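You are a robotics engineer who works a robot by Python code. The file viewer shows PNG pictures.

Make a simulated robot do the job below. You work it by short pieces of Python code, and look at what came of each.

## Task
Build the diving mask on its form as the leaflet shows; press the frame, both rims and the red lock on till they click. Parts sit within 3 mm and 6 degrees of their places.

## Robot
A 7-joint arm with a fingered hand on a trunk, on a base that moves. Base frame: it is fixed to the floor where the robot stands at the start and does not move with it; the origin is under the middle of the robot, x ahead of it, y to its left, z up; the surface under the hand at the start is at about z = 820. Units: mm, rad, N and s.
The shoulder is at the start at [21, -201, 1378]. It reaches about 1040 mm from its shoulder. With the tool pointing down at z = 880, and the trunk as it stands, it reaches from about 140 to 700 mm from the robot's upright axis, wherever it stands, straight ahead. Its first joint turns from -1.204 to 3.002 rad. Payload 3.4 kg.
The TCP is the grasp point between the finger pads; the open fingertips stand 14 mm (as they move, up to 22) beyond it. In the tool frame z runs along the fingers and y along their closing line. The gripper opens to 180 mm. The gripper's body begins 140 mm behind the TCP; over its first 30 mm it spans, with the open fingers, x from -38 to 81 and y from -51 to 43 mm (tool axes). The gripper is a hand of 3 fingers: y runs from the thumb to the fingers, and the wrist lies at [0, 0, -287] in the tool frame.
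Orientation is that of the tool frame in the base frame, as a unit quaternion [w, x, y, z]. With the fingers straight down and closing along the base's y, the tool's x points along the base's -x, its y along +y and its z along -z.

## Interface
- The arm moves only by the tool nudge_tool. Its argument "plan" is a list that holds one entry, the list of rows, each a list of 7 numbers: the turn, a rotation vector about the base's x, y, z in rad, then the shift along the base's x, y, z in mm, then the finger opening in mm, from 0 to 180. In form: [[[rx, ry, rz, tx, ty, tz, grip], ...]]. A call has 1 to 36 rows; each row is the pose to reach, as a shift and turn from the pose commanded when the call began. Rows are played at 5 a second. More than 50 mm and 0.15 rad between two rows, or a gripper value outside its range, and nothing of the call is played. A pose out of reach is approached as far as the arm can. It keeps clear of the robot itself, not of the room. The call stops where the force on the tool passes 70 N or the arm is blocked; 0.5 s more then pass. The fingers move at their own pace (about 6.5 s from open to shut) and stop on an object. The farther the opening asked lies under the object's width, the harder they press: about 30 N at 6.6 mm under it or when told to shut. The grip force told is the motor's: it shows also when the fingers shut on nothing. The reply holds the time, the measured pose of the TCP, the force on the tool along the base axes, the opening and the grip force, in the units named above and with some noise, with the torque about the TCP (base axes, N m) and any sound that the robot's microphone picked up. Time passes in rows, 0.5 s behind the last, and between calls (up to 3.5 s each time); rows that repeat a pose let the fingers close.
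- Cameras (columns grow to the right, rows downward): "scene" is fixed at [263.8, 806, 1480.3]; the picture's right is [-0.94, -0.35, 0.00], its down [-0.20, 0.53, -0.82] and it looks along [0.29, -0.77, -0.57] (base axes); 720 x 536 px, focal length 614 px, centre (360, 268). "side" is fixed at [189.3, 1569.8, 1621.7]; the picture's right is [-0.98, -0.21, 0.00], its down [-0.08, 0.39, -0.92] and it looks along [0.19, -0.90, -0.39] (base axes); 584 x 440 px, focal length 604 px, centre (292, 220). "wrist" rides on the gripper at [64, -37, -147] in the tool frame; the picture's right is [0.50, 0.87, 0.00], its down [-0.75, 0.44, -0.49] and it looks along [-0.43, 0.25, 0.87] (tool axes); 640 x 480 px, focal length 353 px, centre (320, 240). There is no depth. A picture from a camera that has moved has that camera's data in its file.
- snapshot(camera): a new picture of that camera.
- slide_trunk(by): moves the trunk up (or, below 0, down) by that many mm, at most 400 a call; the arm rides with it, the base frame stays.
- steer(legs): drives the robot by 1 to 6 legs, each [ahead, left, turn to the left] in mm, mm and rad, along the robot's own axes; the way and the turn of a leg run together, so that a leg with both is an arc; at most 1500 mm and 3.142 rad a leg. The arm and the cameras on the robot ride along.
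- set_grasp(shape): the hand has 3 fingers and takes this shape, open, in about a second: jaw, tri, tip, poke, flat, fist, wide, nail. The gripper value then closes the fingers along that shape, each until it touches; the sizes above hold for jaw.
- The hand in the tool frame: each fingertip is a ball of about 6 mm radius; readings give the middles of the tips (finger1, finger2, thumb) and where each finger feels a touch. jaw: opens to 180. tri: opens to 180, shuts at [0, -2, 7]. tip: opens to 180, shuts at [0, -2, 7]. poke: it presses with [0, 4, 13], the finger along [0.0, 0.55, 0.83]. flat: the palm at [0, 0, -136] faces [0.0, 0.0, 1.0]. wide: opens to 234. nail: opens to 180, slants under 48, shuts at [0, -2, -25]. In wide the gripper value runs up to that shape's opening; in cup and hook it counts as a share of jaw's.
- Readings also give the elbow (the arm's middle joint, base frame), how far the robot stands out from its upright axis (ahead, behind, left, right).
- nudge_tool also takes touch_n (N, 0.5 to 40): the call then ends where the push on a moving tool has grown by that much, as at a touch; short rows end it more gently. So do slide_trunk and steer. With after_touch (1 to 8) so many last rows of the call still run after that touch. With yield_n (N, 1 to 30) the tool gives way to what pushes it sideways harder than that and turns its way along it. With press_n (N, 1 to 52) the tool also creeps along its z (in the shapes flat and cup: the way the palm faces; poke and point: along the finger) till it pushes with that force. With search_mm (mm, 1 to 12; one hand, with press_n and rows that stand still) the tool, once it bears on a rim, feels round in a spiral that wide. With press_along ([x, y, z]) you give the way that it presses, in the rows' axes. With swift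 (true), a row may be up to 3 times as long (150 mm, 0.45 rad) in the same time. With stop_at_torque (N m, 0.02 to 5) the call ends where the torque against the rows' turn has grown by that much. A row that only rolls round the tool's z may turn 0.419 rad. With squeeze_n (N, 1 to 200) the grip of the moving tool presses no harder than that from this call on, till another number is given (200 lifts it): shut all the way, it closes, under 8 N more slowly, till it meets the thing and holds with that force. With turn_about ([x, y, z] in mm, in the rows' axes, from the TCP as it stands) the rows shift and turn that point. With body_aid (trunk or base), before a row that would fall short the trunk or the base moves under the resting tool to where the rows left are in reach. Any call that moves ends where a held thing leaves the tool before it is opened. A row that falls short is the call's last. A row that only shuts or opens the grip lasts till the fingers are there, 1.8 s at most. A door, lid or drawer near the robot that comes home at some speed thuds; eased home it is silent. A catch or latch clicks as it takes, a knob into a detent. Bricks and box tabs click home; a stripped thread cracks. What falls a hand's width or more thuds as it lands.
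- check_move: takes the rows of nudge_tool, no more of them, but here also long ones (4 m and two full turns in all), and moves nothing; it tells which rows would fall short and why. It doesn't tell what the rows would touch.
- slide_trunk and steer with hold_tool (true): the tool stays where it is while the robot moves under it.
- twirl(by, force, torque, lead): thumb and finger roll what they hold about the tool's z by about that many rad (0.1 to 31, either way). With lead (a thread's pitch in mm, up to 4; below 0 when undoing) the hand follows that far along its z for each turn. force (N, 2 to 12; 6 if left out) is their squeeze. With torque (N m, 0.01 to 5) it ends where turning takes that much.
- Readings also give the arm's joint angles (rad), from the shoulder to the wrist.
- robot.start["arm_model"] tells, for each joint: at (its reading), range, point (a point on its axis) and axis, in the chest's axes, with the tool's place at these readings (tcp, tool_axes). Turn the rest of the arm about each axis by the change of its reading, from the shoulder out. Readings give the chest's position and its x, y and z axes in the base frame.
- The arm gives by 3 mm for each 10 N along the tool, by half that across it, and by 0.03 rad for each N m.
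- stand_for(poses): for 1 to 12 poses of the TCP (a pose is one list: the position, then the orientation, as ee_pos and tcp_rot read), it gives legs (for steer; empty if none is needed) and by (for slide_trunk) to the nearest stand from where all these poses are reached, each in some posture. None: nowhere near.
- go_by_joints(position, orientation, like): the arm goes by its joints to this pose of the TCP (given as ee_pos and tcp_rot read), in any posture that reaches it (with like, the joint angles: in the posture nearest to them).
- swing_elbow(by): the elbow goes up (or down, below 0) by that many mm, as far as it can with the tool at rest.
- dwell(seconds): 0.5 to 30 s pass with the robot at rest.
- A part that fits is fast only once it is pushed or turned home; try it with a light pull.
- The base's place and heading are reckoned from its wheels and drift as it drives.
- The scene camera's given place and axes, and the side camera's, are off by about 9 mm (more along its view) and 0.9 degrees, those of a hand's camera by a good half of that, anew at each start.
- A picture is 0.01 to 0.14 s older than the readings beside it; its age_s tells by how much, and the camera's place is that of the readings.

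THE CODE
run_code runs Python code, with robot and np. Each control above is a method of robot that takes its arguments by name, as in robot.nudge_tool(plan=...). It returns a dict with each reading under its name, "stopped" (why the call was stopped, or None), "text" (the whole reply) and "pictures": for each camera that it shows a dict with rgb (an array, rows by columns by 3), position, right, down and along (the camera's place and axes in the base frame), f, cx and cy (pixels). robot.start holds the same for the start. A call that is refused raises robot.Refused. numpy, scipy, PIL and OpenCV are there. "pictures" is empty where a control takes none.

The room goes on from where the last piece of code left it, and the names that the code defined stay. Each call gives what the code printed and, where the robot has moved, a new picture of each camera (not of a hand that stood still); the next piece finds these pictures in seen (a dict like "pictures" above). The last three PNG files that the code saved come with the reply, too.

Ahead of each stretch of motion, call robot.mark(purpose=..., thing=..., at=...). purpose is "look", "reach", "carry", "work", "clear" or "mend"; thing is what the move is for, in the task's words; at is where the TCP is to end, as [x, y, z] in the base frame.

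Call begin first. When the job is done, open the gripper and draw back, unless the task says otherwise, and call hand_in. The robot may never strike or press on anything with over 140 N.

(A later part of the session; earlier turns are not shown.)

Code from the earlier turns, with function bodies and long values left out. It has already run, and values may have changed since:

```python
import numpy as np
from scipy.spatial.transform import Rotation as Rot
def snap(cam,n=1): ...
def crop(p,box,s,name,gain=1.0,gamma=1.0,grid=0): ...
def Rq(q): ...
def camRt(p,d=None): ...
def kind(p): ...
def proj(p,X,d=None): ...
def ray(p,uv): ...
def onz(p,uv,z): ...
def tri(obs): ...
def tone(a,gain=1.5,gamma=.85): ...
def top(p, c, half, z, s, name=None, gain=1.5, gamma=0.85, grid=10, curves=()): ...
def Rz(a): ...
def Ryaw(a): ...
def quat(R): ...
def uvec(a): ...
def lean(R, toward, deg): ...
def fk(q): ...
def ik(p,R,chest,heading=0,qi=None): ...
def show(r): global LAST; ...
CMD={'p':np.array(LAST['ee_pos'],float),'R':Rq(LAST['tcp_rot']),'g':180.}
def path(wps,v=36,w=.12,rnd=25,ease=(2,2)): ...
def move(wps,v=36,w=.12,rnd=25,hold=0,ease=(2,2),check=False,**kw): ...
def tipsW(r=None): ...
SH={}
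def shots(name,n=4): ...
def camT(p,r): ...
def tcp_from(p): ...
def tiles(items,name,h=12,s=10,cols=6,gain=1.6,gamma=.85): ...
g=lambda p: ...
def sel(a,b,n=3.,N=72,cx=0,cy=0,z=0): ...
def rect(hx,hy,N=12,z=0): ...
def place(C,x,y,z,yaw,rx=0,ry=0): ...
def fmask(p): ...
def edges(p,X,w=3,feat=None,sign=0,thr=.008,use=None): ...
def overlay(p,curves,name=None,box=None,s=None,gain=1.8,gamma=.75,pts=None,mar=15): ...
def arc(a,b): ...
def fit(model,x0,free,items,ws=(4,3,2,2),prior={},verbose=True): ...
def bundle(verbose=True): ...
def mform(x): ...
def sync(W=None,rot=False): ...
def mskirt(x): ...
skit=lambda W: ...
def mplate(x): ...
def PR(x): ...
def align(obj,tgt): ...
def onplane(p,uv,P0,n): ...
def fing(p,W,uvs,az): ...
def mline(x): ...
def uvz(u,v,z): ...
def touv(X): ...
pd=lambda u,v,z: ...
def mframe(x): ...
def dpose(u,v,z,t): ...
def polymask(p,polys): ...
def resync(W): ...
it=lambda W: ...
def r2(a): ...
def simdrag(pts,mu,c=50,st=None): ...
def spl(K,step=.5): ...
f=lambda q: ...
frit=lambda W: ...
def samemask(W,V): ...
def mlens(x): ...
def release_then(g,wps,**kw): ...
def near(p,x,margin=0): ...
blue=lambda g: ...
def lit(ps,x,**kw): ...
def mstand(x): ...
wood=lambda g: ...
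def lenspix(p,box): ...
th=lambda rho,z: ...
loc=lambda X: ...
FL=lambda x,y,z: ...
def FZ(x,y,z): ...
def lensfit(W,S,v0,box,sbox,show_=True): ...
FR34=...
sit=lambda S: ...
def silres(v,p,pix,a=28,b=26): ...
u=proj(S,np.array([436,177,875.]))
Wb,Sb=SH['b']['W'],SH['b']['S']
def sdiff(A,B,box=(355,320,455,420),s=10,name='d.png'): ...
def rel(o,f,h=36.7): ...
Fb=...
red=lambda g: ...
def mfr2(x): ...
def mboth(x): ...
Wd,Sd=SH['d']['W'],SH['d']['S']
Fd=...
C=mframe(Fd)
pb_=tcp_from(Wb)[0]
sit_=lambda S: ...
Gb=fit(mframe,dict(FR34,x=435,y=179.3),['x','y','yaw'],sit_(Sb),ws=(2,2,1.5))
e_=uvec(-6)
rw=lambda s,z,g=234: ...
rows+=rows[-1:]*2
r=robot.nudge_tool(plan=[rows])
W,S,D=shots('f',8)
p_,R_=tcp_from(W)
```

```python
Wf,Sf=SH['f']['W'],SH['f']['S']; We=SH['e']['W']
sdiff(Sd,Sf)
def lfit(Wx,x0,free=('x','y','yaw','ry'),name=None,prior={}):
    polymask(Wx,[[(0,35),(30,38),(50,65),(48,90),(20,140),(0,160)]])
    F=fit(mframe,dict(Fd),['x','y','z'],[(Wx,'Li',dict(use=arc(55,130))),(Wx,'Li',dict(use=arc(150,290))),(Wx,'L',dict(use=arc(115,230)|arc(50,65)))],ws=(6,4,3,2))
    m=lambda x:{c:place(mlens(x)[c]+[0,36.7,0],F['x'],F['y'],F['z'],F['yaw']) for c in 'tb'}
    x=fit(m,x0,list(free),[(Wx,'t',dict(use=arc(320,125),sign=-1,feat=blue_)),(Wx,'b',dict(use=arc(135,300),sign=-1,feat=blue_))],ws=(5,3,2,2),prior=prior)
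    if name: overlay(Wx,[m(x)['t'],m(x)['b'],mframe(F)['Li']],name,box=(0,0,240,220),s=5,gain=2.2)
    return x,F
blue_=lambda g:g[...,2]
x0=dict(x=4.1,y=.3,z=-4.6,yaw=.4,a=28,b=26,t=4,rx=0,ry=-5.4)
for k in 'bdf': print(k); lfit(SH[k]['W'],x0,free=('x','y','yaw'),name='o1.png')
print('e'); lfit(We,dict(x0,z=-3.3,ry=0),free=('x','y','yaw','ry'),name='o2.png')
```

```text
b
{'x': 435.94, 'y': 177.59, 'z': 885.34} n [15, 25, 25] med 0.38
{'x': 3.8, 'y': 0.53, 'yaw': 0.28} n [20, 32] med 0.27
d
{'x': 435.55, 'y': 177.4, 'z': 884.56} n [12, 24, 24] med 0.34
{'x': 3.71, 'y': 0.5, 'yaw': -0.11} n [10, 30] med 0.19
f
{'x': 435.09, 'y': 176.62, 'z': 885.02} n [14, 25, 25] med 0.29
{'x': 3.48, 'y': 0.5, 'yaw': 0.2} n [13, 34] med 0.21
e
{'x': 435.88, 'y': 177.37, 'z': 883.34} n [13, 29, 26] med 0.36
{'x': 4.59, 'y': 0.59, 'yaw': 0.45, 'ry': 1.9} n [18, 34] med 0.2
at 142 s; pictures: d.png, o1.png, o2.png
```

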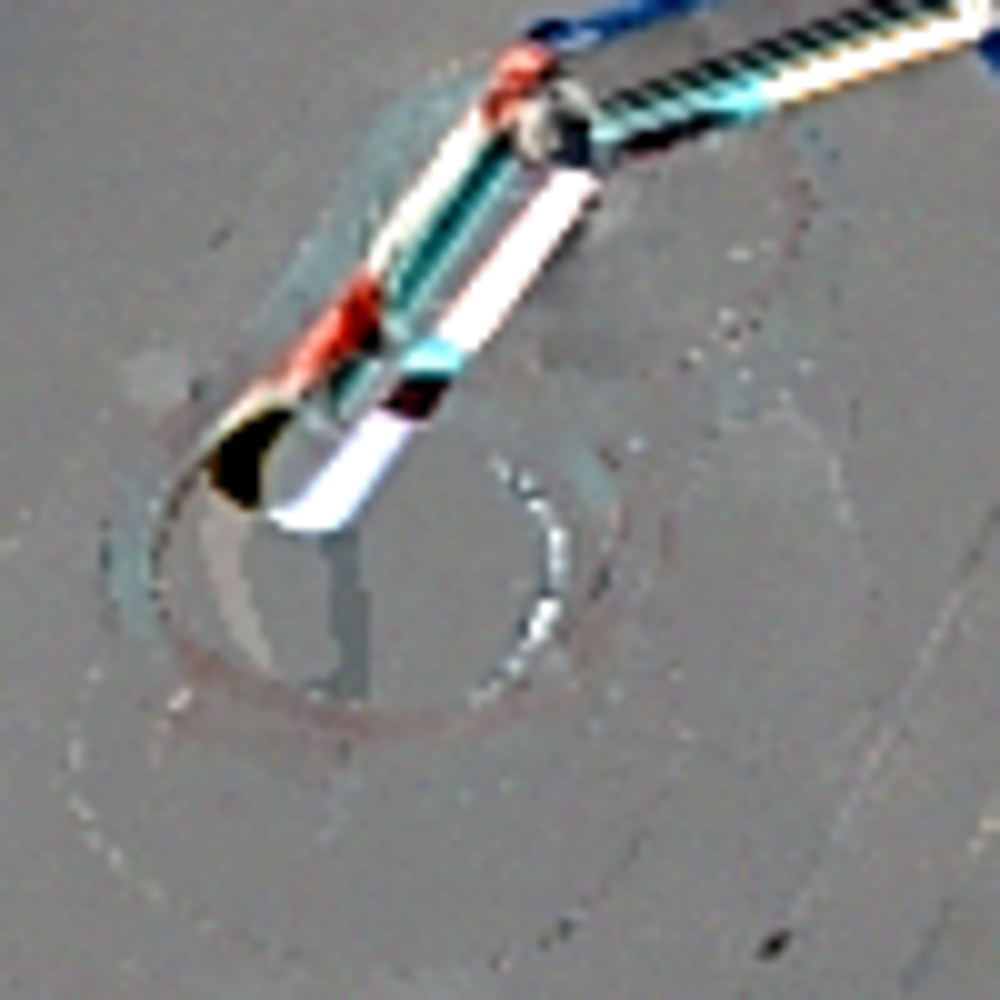

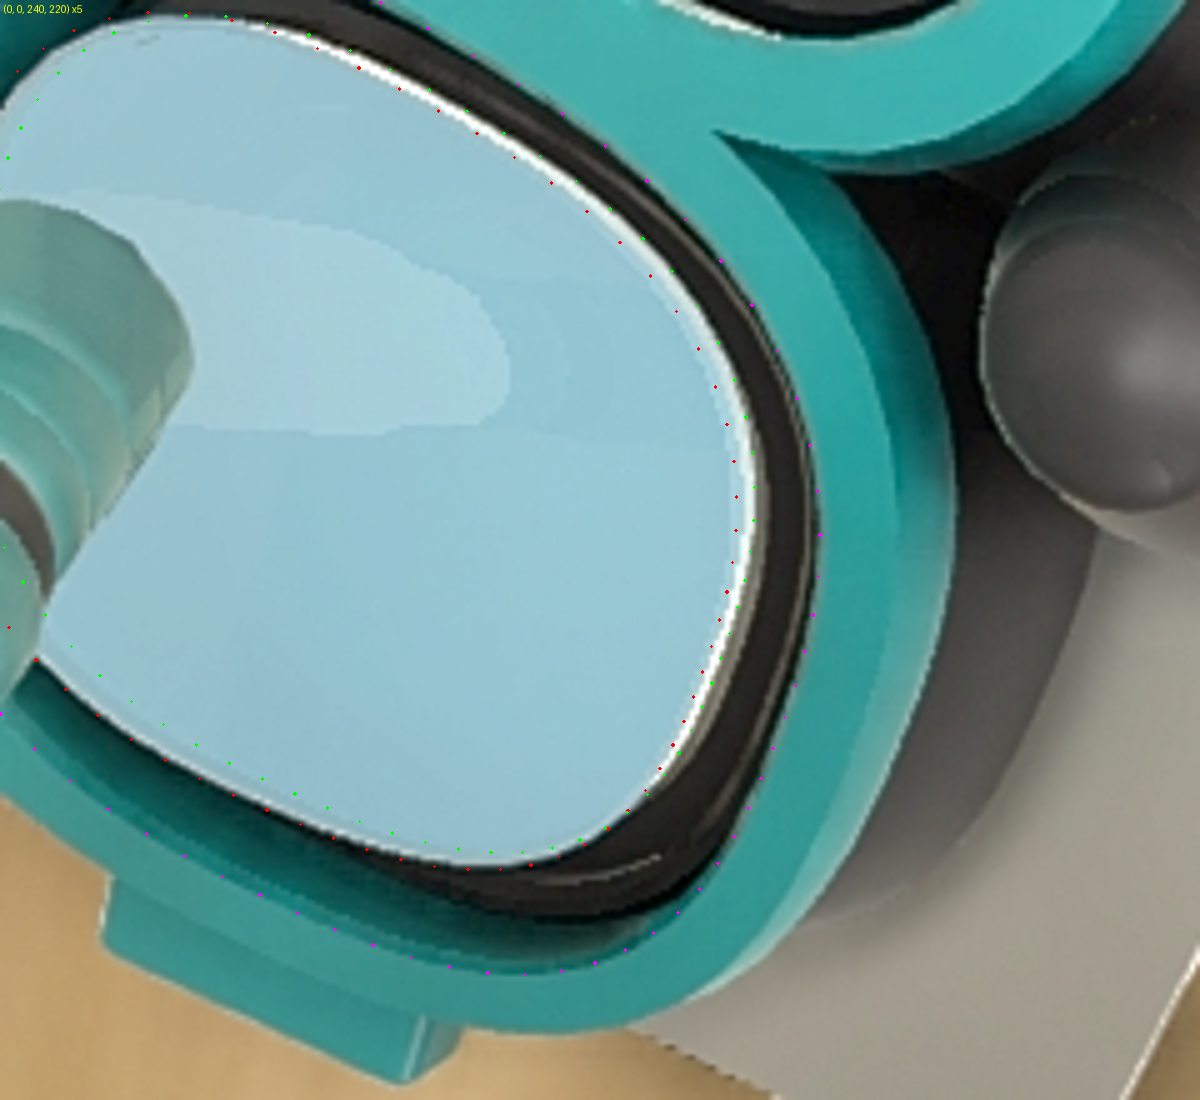

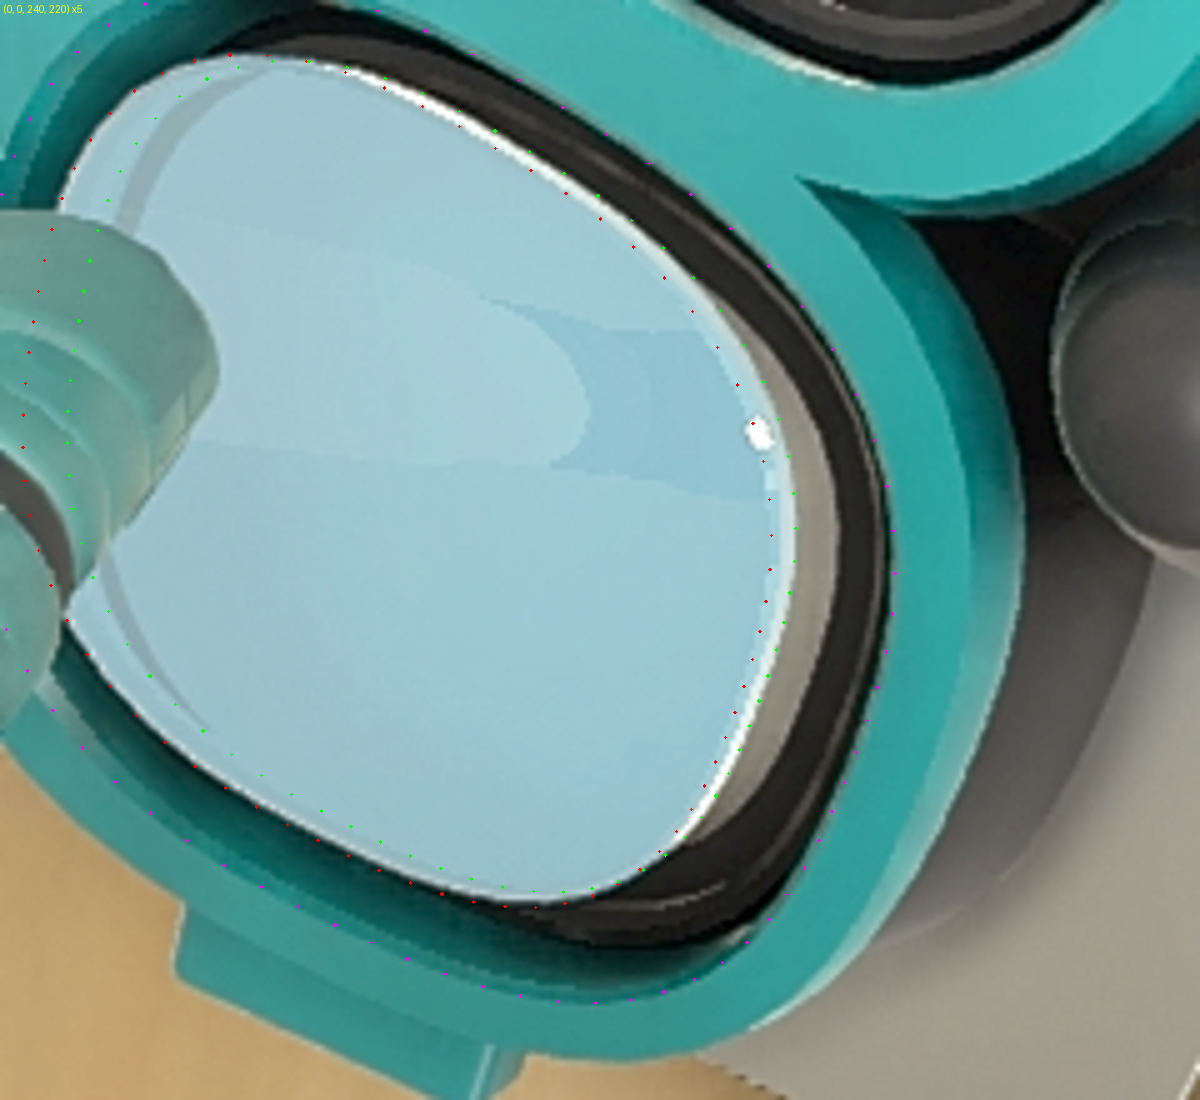

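```python
MYAW=-5.9; EL=np.array([440.7,213.6,883.5])
EE=lambda x,y,z=0,E=None:(EL if E is None else E)+Rz(MYAW)@np.array([x,y,z],float)
az=42+MYAW
Rn=lean(Ryaw(az+90),az,12)
tipT=np.array([0,-96,7.])
tgt=EE(18.7,20.2,12)-Rn@tipT
print(tgt,[(tgt+Rn@np.array(t)).round(0) for t in([83,48,7],[-83,48,7],tipT)])
CMD['p']=np.array([331.9,221.0,871.0]); CMD['R']=Ryaw(85)
robot.mark(purpose='mend',thing='left lens',at=tgt.round(1).tolist())
R1=lean(Ryaw(105),15,6)
wps=[(CMD['p']+[0,0,14],None,234),(EE(22,12,20)-R1@np.array([0,-112,-1.]),R1,180),(tgt,Rn,180)]
move(wps,v=24,w=.12,rnd=10,check=True)
move(wps,v=24,w=.12,rnd=10,hold=1)
print(tipsW())
W,S,D=shots('g',8)
crop(S,(int(u[0])-70,int(u[1])-90,int(u[0])+110,int(u[1])+60),6,'s.png',1.5,.8)
crop(W,(0,0,400,300),3,'w.png',1.8,.7)
```

```text
[386.68128255 177.30146583 922.30655552] [array([396.,  82., 925.]), array([299., 216., 925.]), array([461., 232., 896.])]
9 every row is in reach
fingertips at the last pose, as now bent (base frame): [[402.0, 57.0, 944.0], [276.0, 230.0, 944.0], [487.0, 252.0, 905.0]]
clock: 143.9
ee_pos: [386.3, 178.2, 921.1]
tcp_rot: [0.091, 0.886, -0.452, -0.048]
wrist_force: [0.5, 0.3, -0.5]
wrist_torque: [0.0, -0.03, -0.05]
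finger_gap: 179.5
gripper_force: 0.0
shape: wide
fingertips: [[83.8, 48.5, 7.5], [-84.4, 48.2, 7.9], [-0.3, -97.2, 6.4]]
joint angles: [1.421, 0.424, -1.517, 1.808, -1.592, 1.74, 0.761]
joints allow a turn about the tool's z of: [2.269, -3.665]
robot x, y, heading: [8.6, 186.1, 0.006]
err [-0.4  0.9 -1.2] [ 0.24 -0.06 -0.17]
[[395.7869652   81.58007721 923.45117228]
 [297.26864419 217.90920156 923.46790941]
 [462.06448182 233.55726409 894.94265671]]
at 144 s; pictures: scene, wrist, side, s.png, w.png
```

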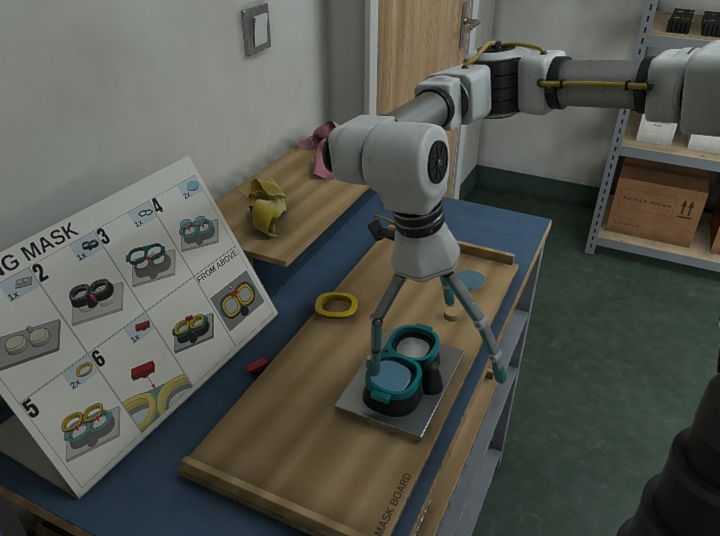

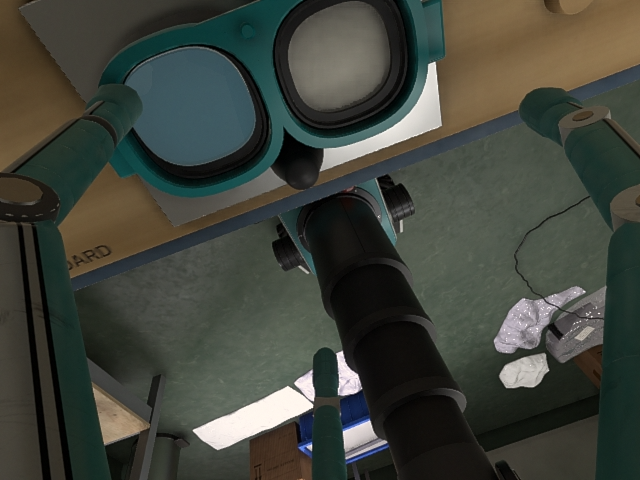

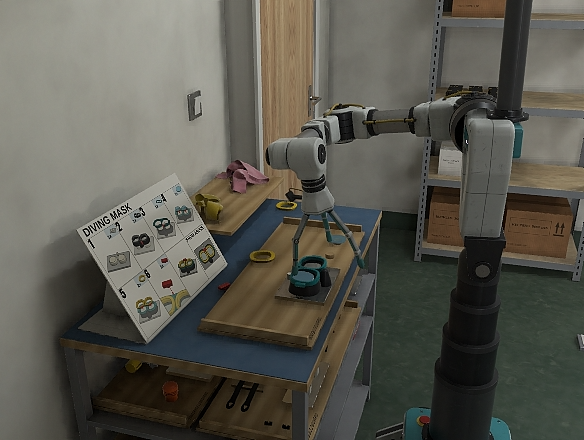

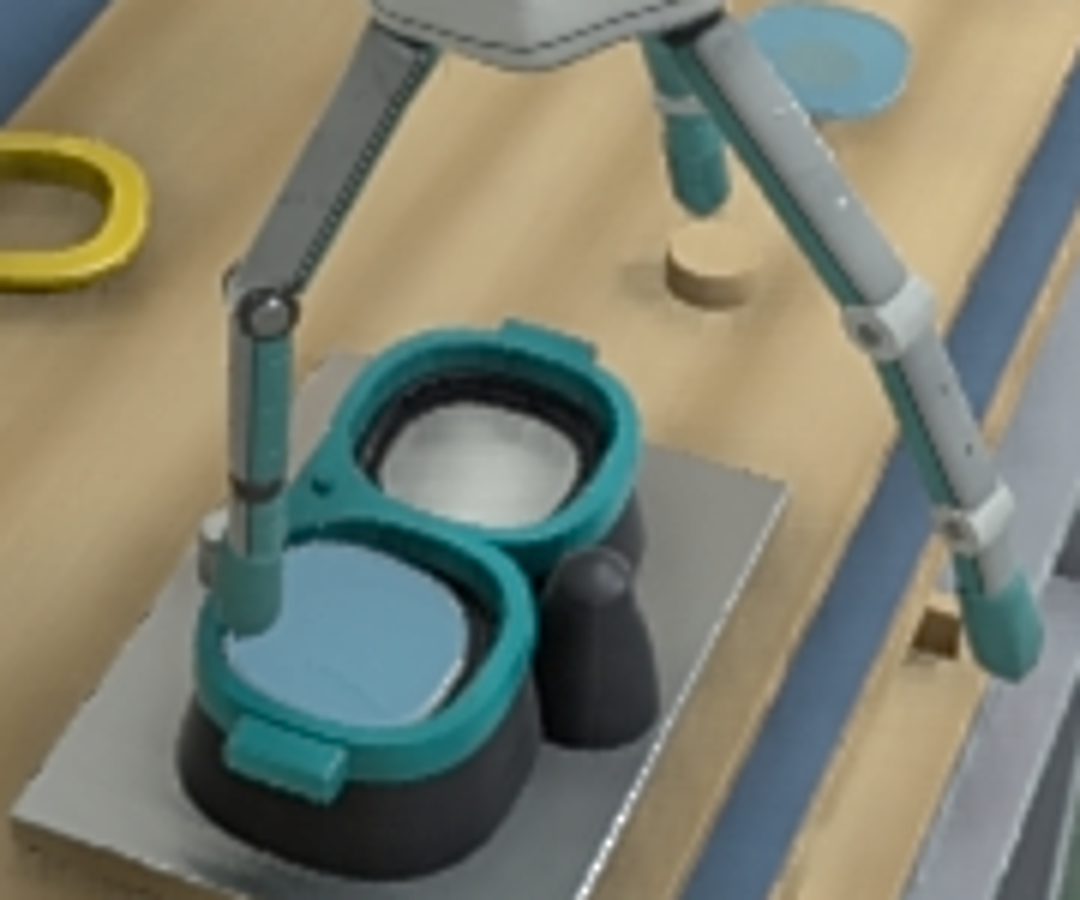

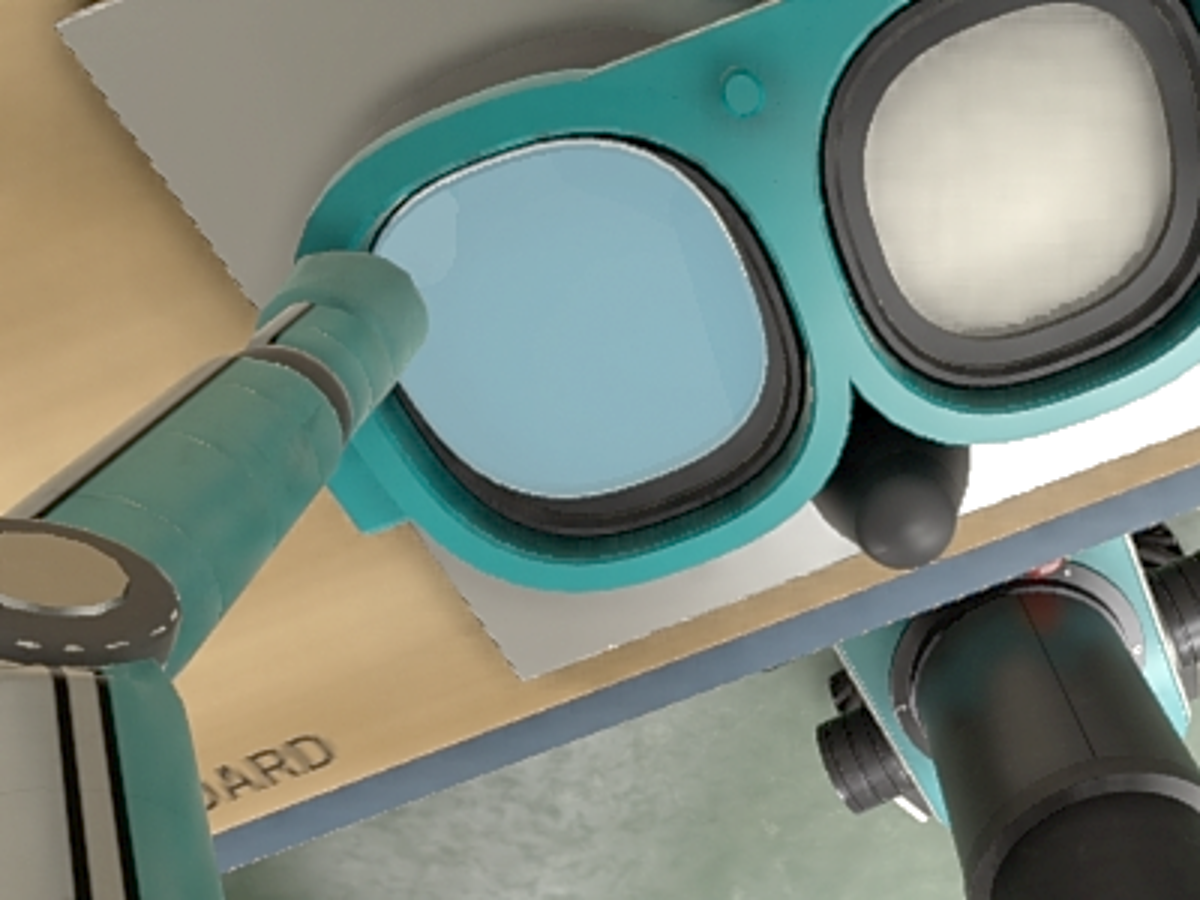

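```python
Wg,Sg=W,S
polymask(Wg,[[(0,165),(80,108),(97,82),(125,80),(146,100),(143,120),(118,150),(60,225),(110,480),(0,480)]])
Fg=fit(mframe,dict(FR34,x=437.2,y=177.4,yaw=-6),['x','y','yaw','z'],[(Wg,'Li',{}),(Wg,'Ri',{}),(Wg,'L',dict(use=arc(350,65)|arc(115,230))),(Wg,'R',dict(use=arc(125,245)))])
p_,R_=tcp_from(Wg); t_=p_+R_@np.array(LAST['fingertips'][2]); print(p_,rel(dict(x=t_[0],y=t_[1],z=t_[2],yaw=0),Fg))
m=lambda x:{c:place(mlens(x)[c]+[0,36.7,0],Fg['x'],Fg['y'],Fg['z'],Fg['yaw']) for c in 'tb'}
Lg=fit(m,dict(x0,x=3.7),['x','y','yaw'],[(Wg,'t',dict(sign=-1,feat=red))])
for q in [(250,300),(255,485),(250,595)]:
    uv=np.array([int(u[0])-70+q[0]/6,int(u[1])-90+q[1]/6]); X=onplane(Sg,uv,p_,uvec(az+90)); print(q,((X-t_)@uvec(az)).round(1),(X[2]-t_[2]).round(1))
print(camRt(Wg)[1])
top(Wg,(445,214),42,881.5,13,'t.png',gain=2.2,gamma=.7,curves=[[t_+uvec(a)*6 for a in range(0,360,15)]])
```

```text
{'x': 438.57, 'y': 177.71, 'yaw': -5.9, 'z': 883.55} n [43, 53, 35, 25] med 0.29
[386.43827095 178.90396441 920.78100617] (array([17.56, 22.06, 10.93]), 5.9)
{'x': 4.1, 'y': 0.85, 'yaw': 0.07} n [61] med 0.29
(250, 300) -0.4 91.5
(255, 485) -2.1 38.2
(250, 595) -1.3 5.1
[ 478.   165.9 1056.8]
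at 144 s; pictures: t.png
```

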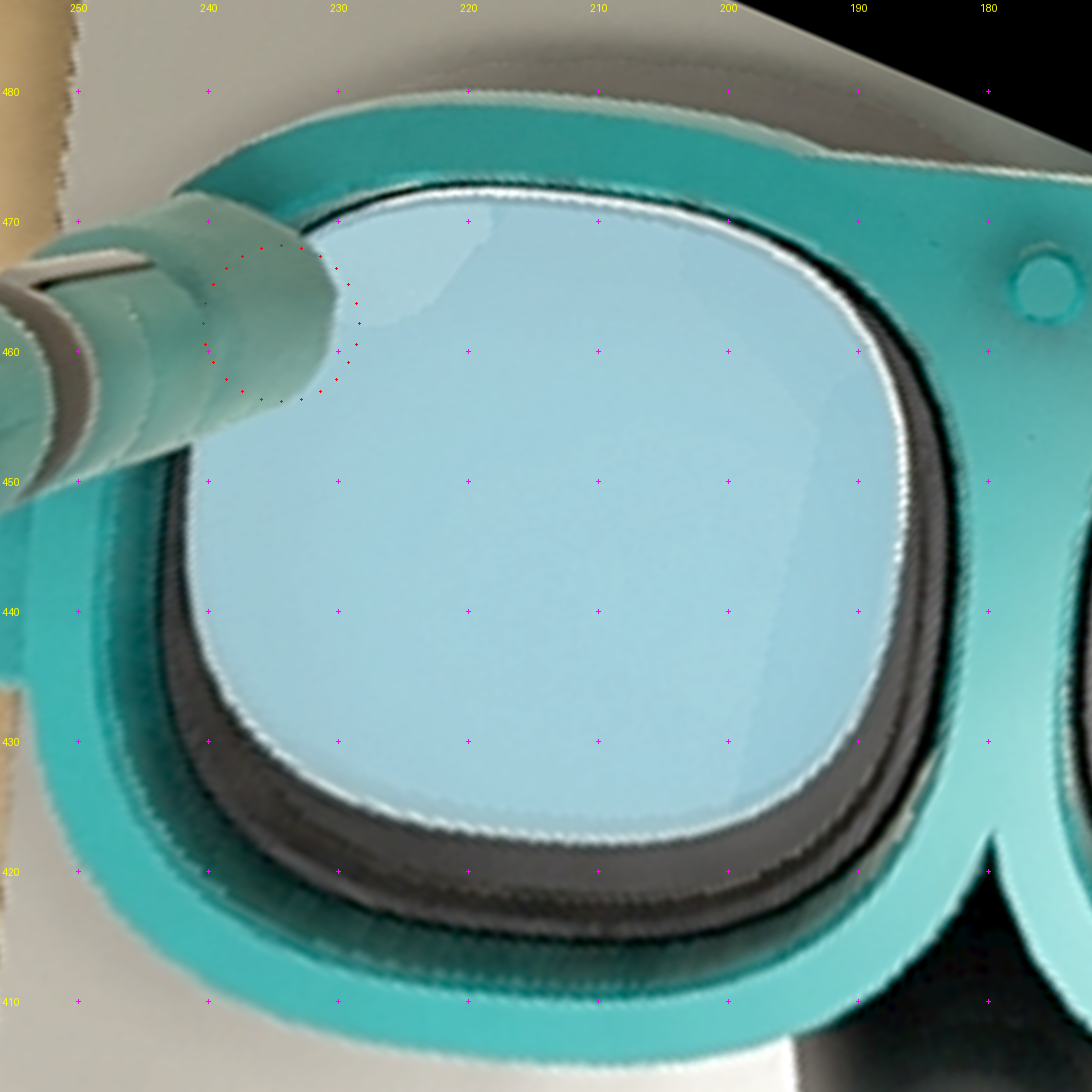

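```python
az=17+MYAW
Rn=lean(Ryaw(az+90),az,-11)
tipT=np.array([-.3,-97.2,6.4])
CMD['p']=np.array([386.3,178.4,921.2]); EL=np.array([441.4,213.8,883.5])
tgt=EE(22.5,13.5,7)-Rn@tipT
print(tgt,[(tgt+Rn@np.array(t)).round(0) for t in([83,48,7],[-83,48,7],tipT)])
robot.mark(purpose='mend',thing='left lens',at=tgt.round(1).tolist())
Rm=Rot.from_rotvec(.5*Rot.from_matrix(Rn@CMD['R'].T).as_rotvec()).as_matrix()@CMD['R']
move([(EE(20.3,17.5,13)-Rm@tipT,Rm,180),(tgt,Rn,180)],v=24,w=.1,rnd=10,hold=1)
print(tipsW())
W,S,D=shots('h',8)
def thumbrel(W,name='o1.png'):
    polymask(W,[[(0,165),(80,108),(97,82),(125,80),(146,100),(143,120),(118,150),(60,225),(110,480),(0,480)]])
    F=fit(mframe,dict(FR34,x=437.4,y=177.4,yaw=-6),['x','y','yaw','z'],[(W,'Li',{}),(W,'Ri',{}),(W,'L',dict(use=arc(350,65)|arc(115,230))),(W,'R',dict(use=arc(125,245)))],ws=(5,4,3,2))
    p_,R_=tcp_from(W); t_=p_+R_@np.array(LAST['fingertips'][2]); print(p_,rel(dict(x=t_[0],y=t_[1],z=t_[2],yaw=0),F))
    C=mframe(F); overlay(W,[C['Li'],C['L'],C['Ri'],t_[None]],name,box=(40,20,340,260),s=4,gain=2.2); return F
Fh=thumbrel(W)
crop(S,(int(u[0])-70,int(u[1])-90,int(u[0])+110,int(u[1])+60),6,'s.png',1.5,.8)
```

```text
[370.39871919 206.0168425  878.23577962] [array([341., 116., 862.]), array([309., 279., 862.]), array([465., 225., 890.])]
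clock: 145.9
ee_pos: [371.0, 206.6, 878.7]
tcp_rot: [-0.074, 0.769, -0.632, 0.057]
wrist_force: [0.7, 1.2, -0.3]
wrist_torque: [0.01, -0.02, 0.02]
finger_gap: 179.5
gripper_force: 0.0
shape: wide
fingertips: [[83.8, 48.5, 7.5], [-84.4, 48.2, 7.9], [-0.3, -97.2, 6.4]]
joint angles: [1.337, 0.464, -1.545, 2.145, -2.007, 1.6, 1.468]
joints allow a turn about the tool's z of: [1.745, -4.712]
robot x, y, heading: [8.5, 186.1, 0.006]
err [0.6 0.6 0.5] [0.28 0.34 0.1 ]
[[341.88206041 115.50578123 861.82016288]
 [309.5693972  280.57230883 862.47074967]
 [465.80787546 225.61055237 890.48794509]]
{'x': 436.57, 'y': 177.03, 'yaw': -5.48, 'z': 883.31} n [42, 23, 30, 7] med 0.45
[369.75954817 205.20445474 877.88284599] (array([23.33, 13.03,  6.46]), 5.5)
at 146 s; pictures: scene, wrist, side, o1.png, s.png
```

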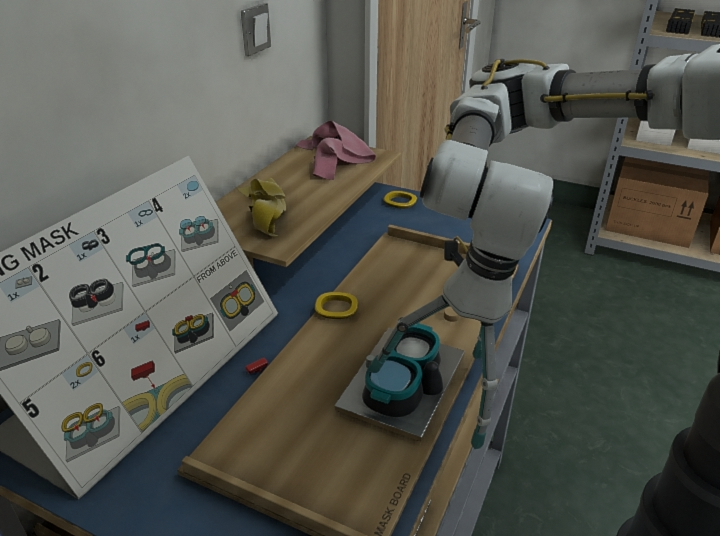

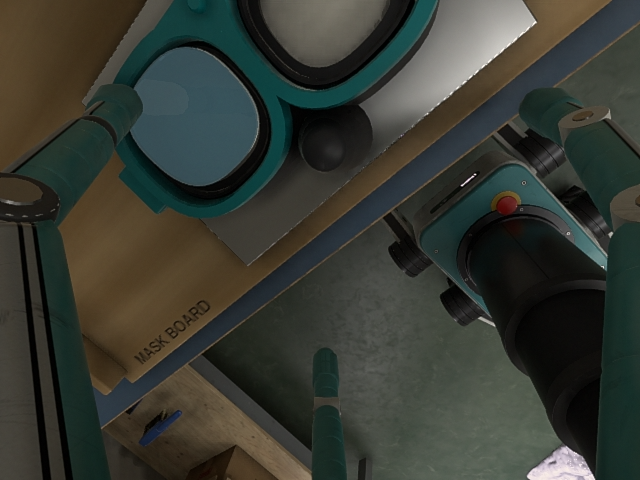

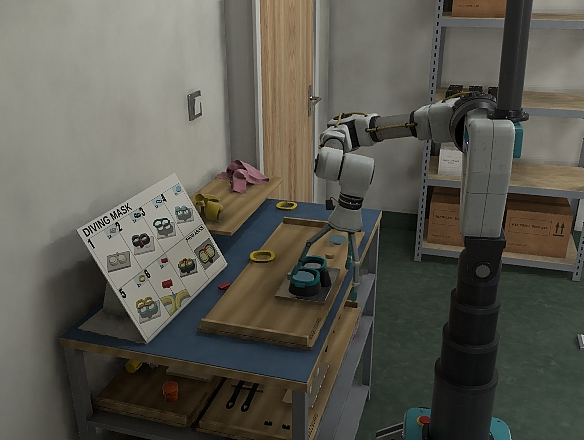

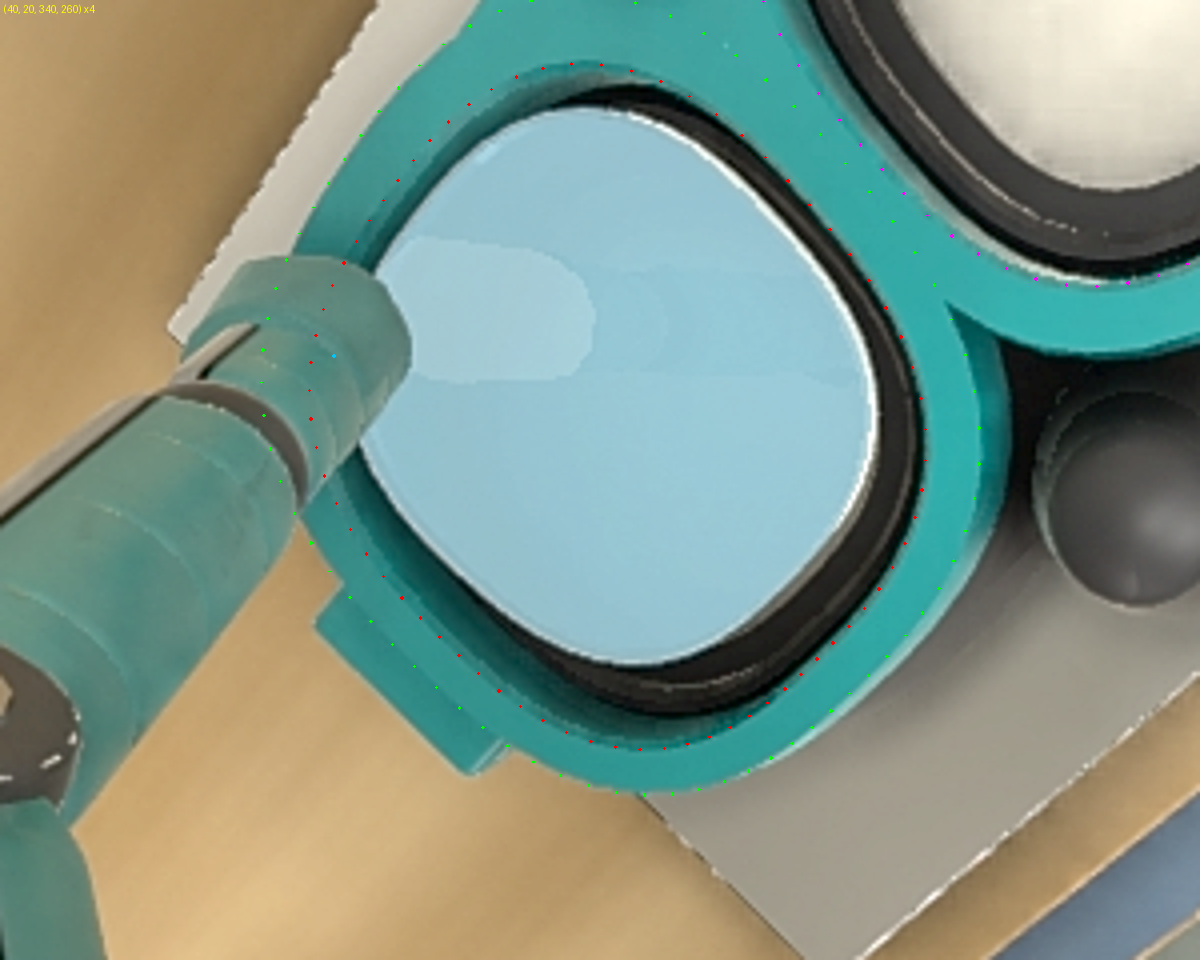

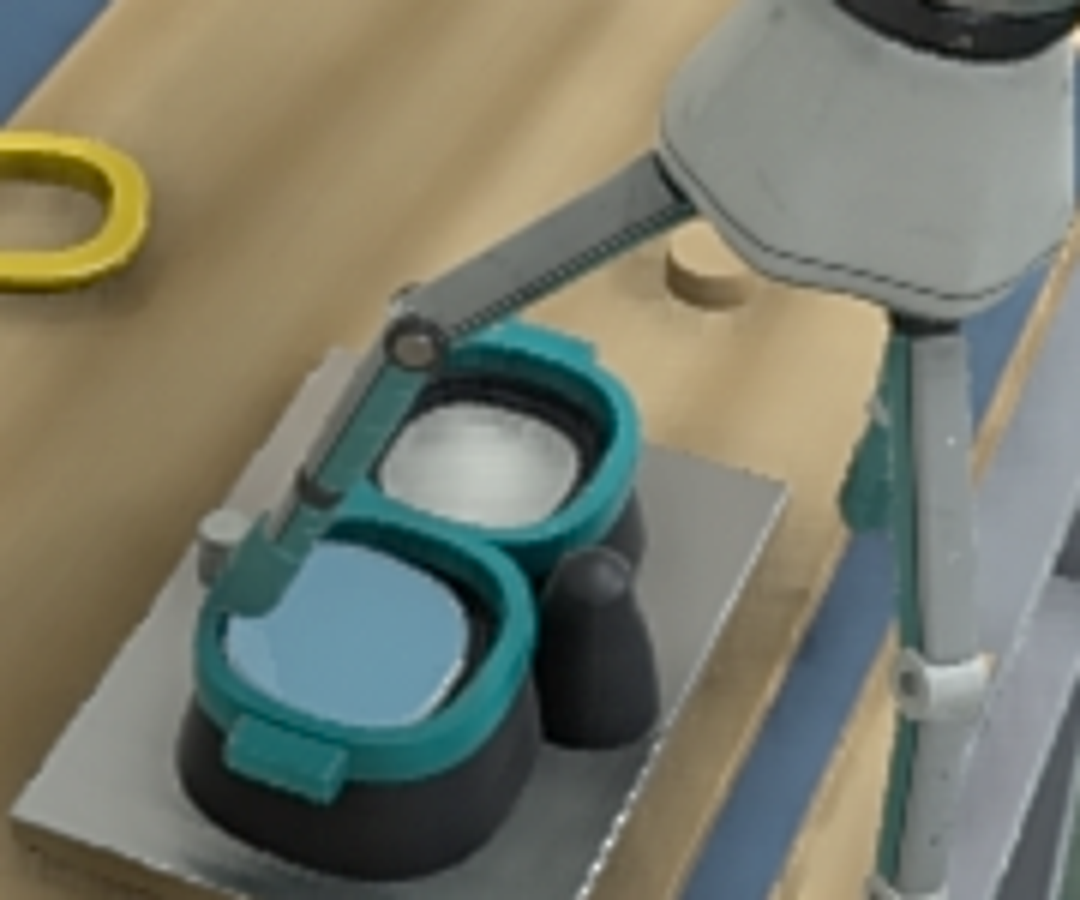

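```python
robot.mark(purpose='mend',thing='left lens',at=(CMD['p']+[-1,0,-8]).round(1).tolist())
e_=uvec(4)
rw=lambda s,z,g=180:[0,0,0,*(s*e_[:2]),z,g]
rows=[rw(-.4,-2.5),rw(-.6,-5),rw(-.9,-6.8),rw(-1.3,-8.2)]
r=robot.nudge_tool(plan=[rows]); show(r); CMD['p']=CMD['p']+rows[-1][3:6]
print(tipsW())
W,S,D=shots('i',8)
Fi=thumbrel(W)
sdiff(SH['h']['S'],S)
```

```text
clock: 147.2
ee_pos: [368.8, 206.2, 871.3]
tcp_rot: [-0.078, 0.77, -0.631, 0.061]
wrist_force: [-0.9, 0.0, 3.2]
wrist_torque: [0.05, -0.3, -0.01]
finger_gap: 179.9
gripper_force: 0.1
shape: wide
fingertips: [[83.8, 48.5, 7.5], [-84.4, 48.2, 7.9], [0.0, -97.9, 7.1]]
touch: [-, -, [0.6, -98.0, 11.8]]
joint angles: [1.326, 0.464, -1.555, 2.149, -2.032, 1.593, 1.473]
joints allow a turn about the tool's z of: [1.745, -4.712]
robot x, y, heading: [8.6, 186.1, 0.006]
[[340.11694313 115.04298817 854.01933326]
 [307.35837325 280.02234325 854.44182278]
 [464.28490927 225.3233294  883.61870021]]
{'x': 436.23, 'y': 178.0, 'yaw': -5.53, 'z': 883.67} n [53, 23, 30, 7] med 0.42
[367.86739987 206.28409888 871.1999552 ] (array([22.47, 13.07, -0.39]), 5.5)
at 147 s; pictures: scene, wrist, side, o1.png, d.png
```

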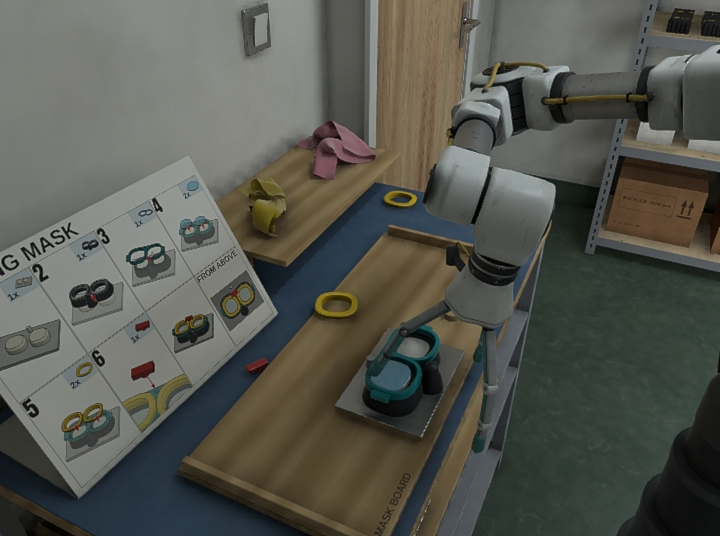

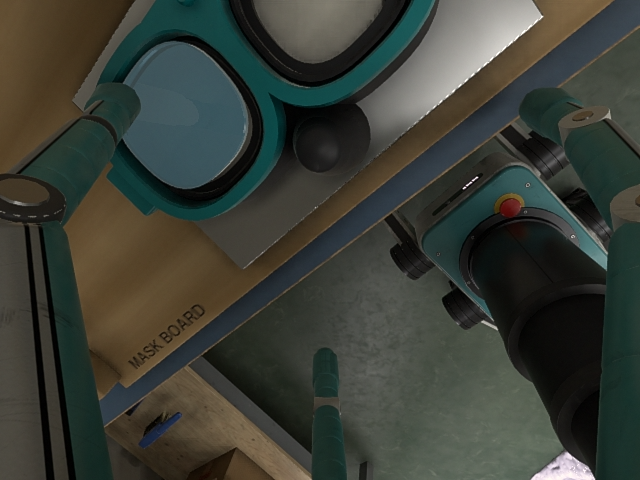

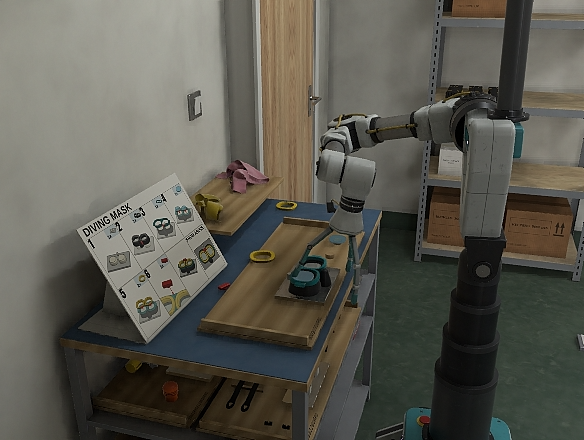

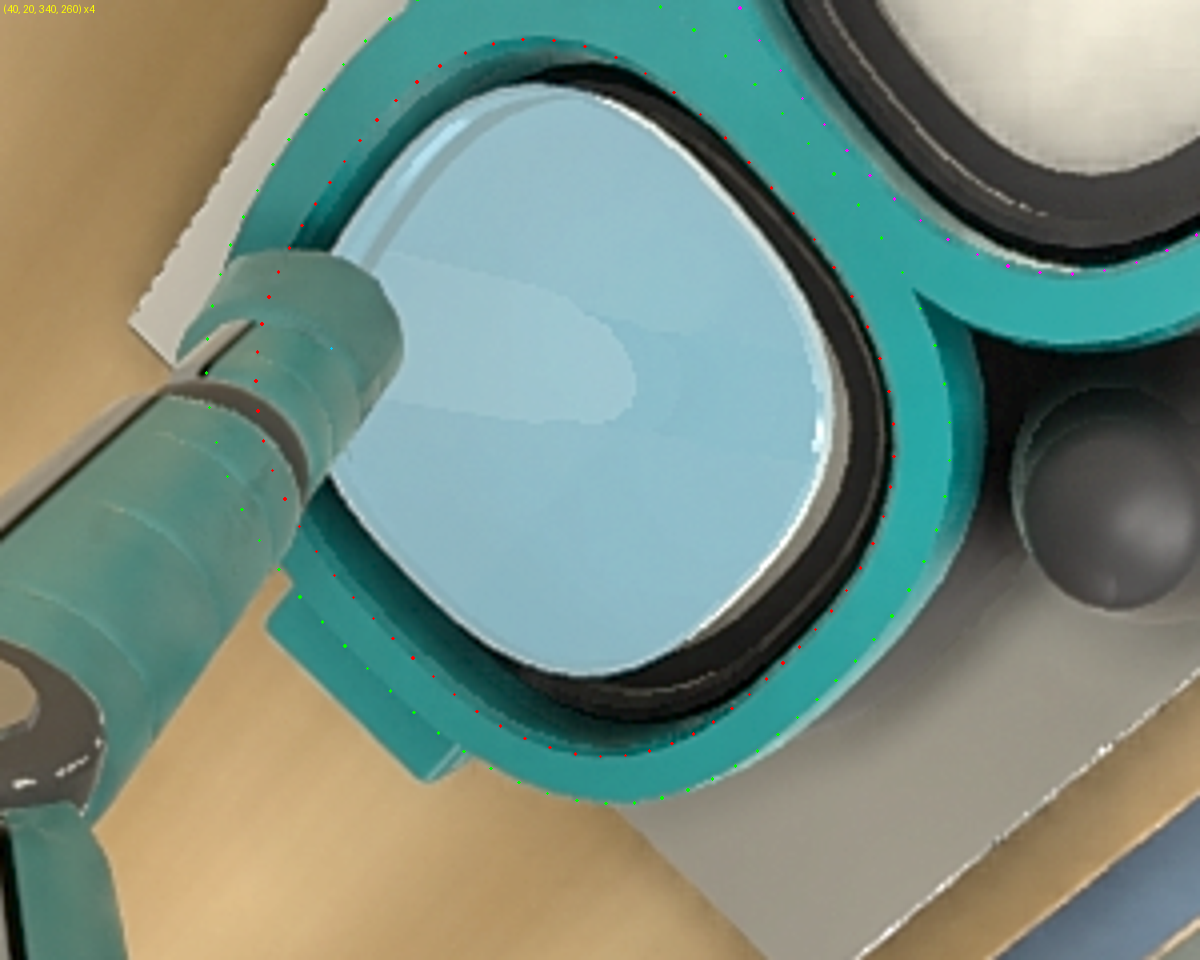

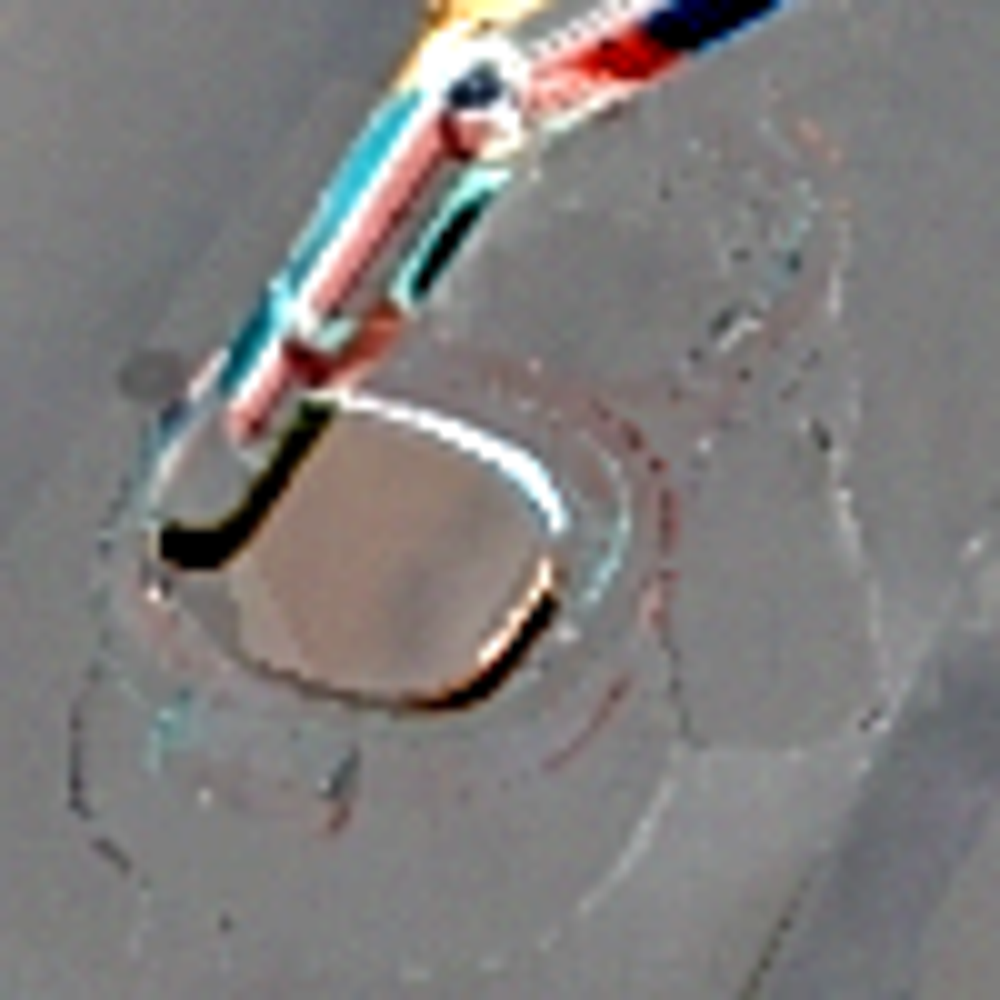

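```python
robot.mark(purpose='mend',thing='left lens',at=(CMD['p']-7*e_).round(1).tolist())
rows=[rw(-7*s,-1.2*s) for s in np.linspace(0,1,9)[1:]]; rows+=rows[-1:]*2
r=robot.nudge_tool(plan=[rows]); show(r); CMD['p']=CMD['p']+rows[-1][3:6]
print(tipsW())
W,S,D=shots('j',8)
Fj=thumbrel(W)
sdiff(SH['h']['S'],S)
```

```text
clock: 149.4
ee_pos: [360.7, 205.4, 869.1]
tcp_rot: [-0.075, 0.769, -0.632, 0.059]
wrist_force: [0.1, -0.7, 1.1]
mean force: [0.3, -0.38, 1.19]
wrist_torque: [0.0, -0.09, -0.05]
finger_gap: 180.3
gripper_force: 0.0
shape: wide
fingertips: [[83.8, 48.5, 7.5], [-84.4, 48.2, 7.9], [-0.7, -97.5, 7.4]]
touch: [-, -, [-0.1, -96.6, 11.7]]
joint angles: [1.319, 0.459, -1.56, 2.161, -2.037, 1.6, 1.491]
joints allow a turn about the tool's z of: [1.745, -4.712]
robot x, y, heading: [8.6, 186.1, 0.006]
[[331.63883413 114.29434318 852.18409227]
 [299.35405749 279.36724483 852.53099188]
 [455.85621113 224.89527629 880.35742806]]
{'x': 436.48, 'y': 177.14, 'yaw': -5.59, 'z': 884.1} n [59, 21, 35, 9] med 0.41
[361.16830462 205.6088065  868.64577714] (array([15.07, 12.93, -4.07]), 5.6)
at 149 s; pictures: scene, wrist, side, o1.png, d.png
```

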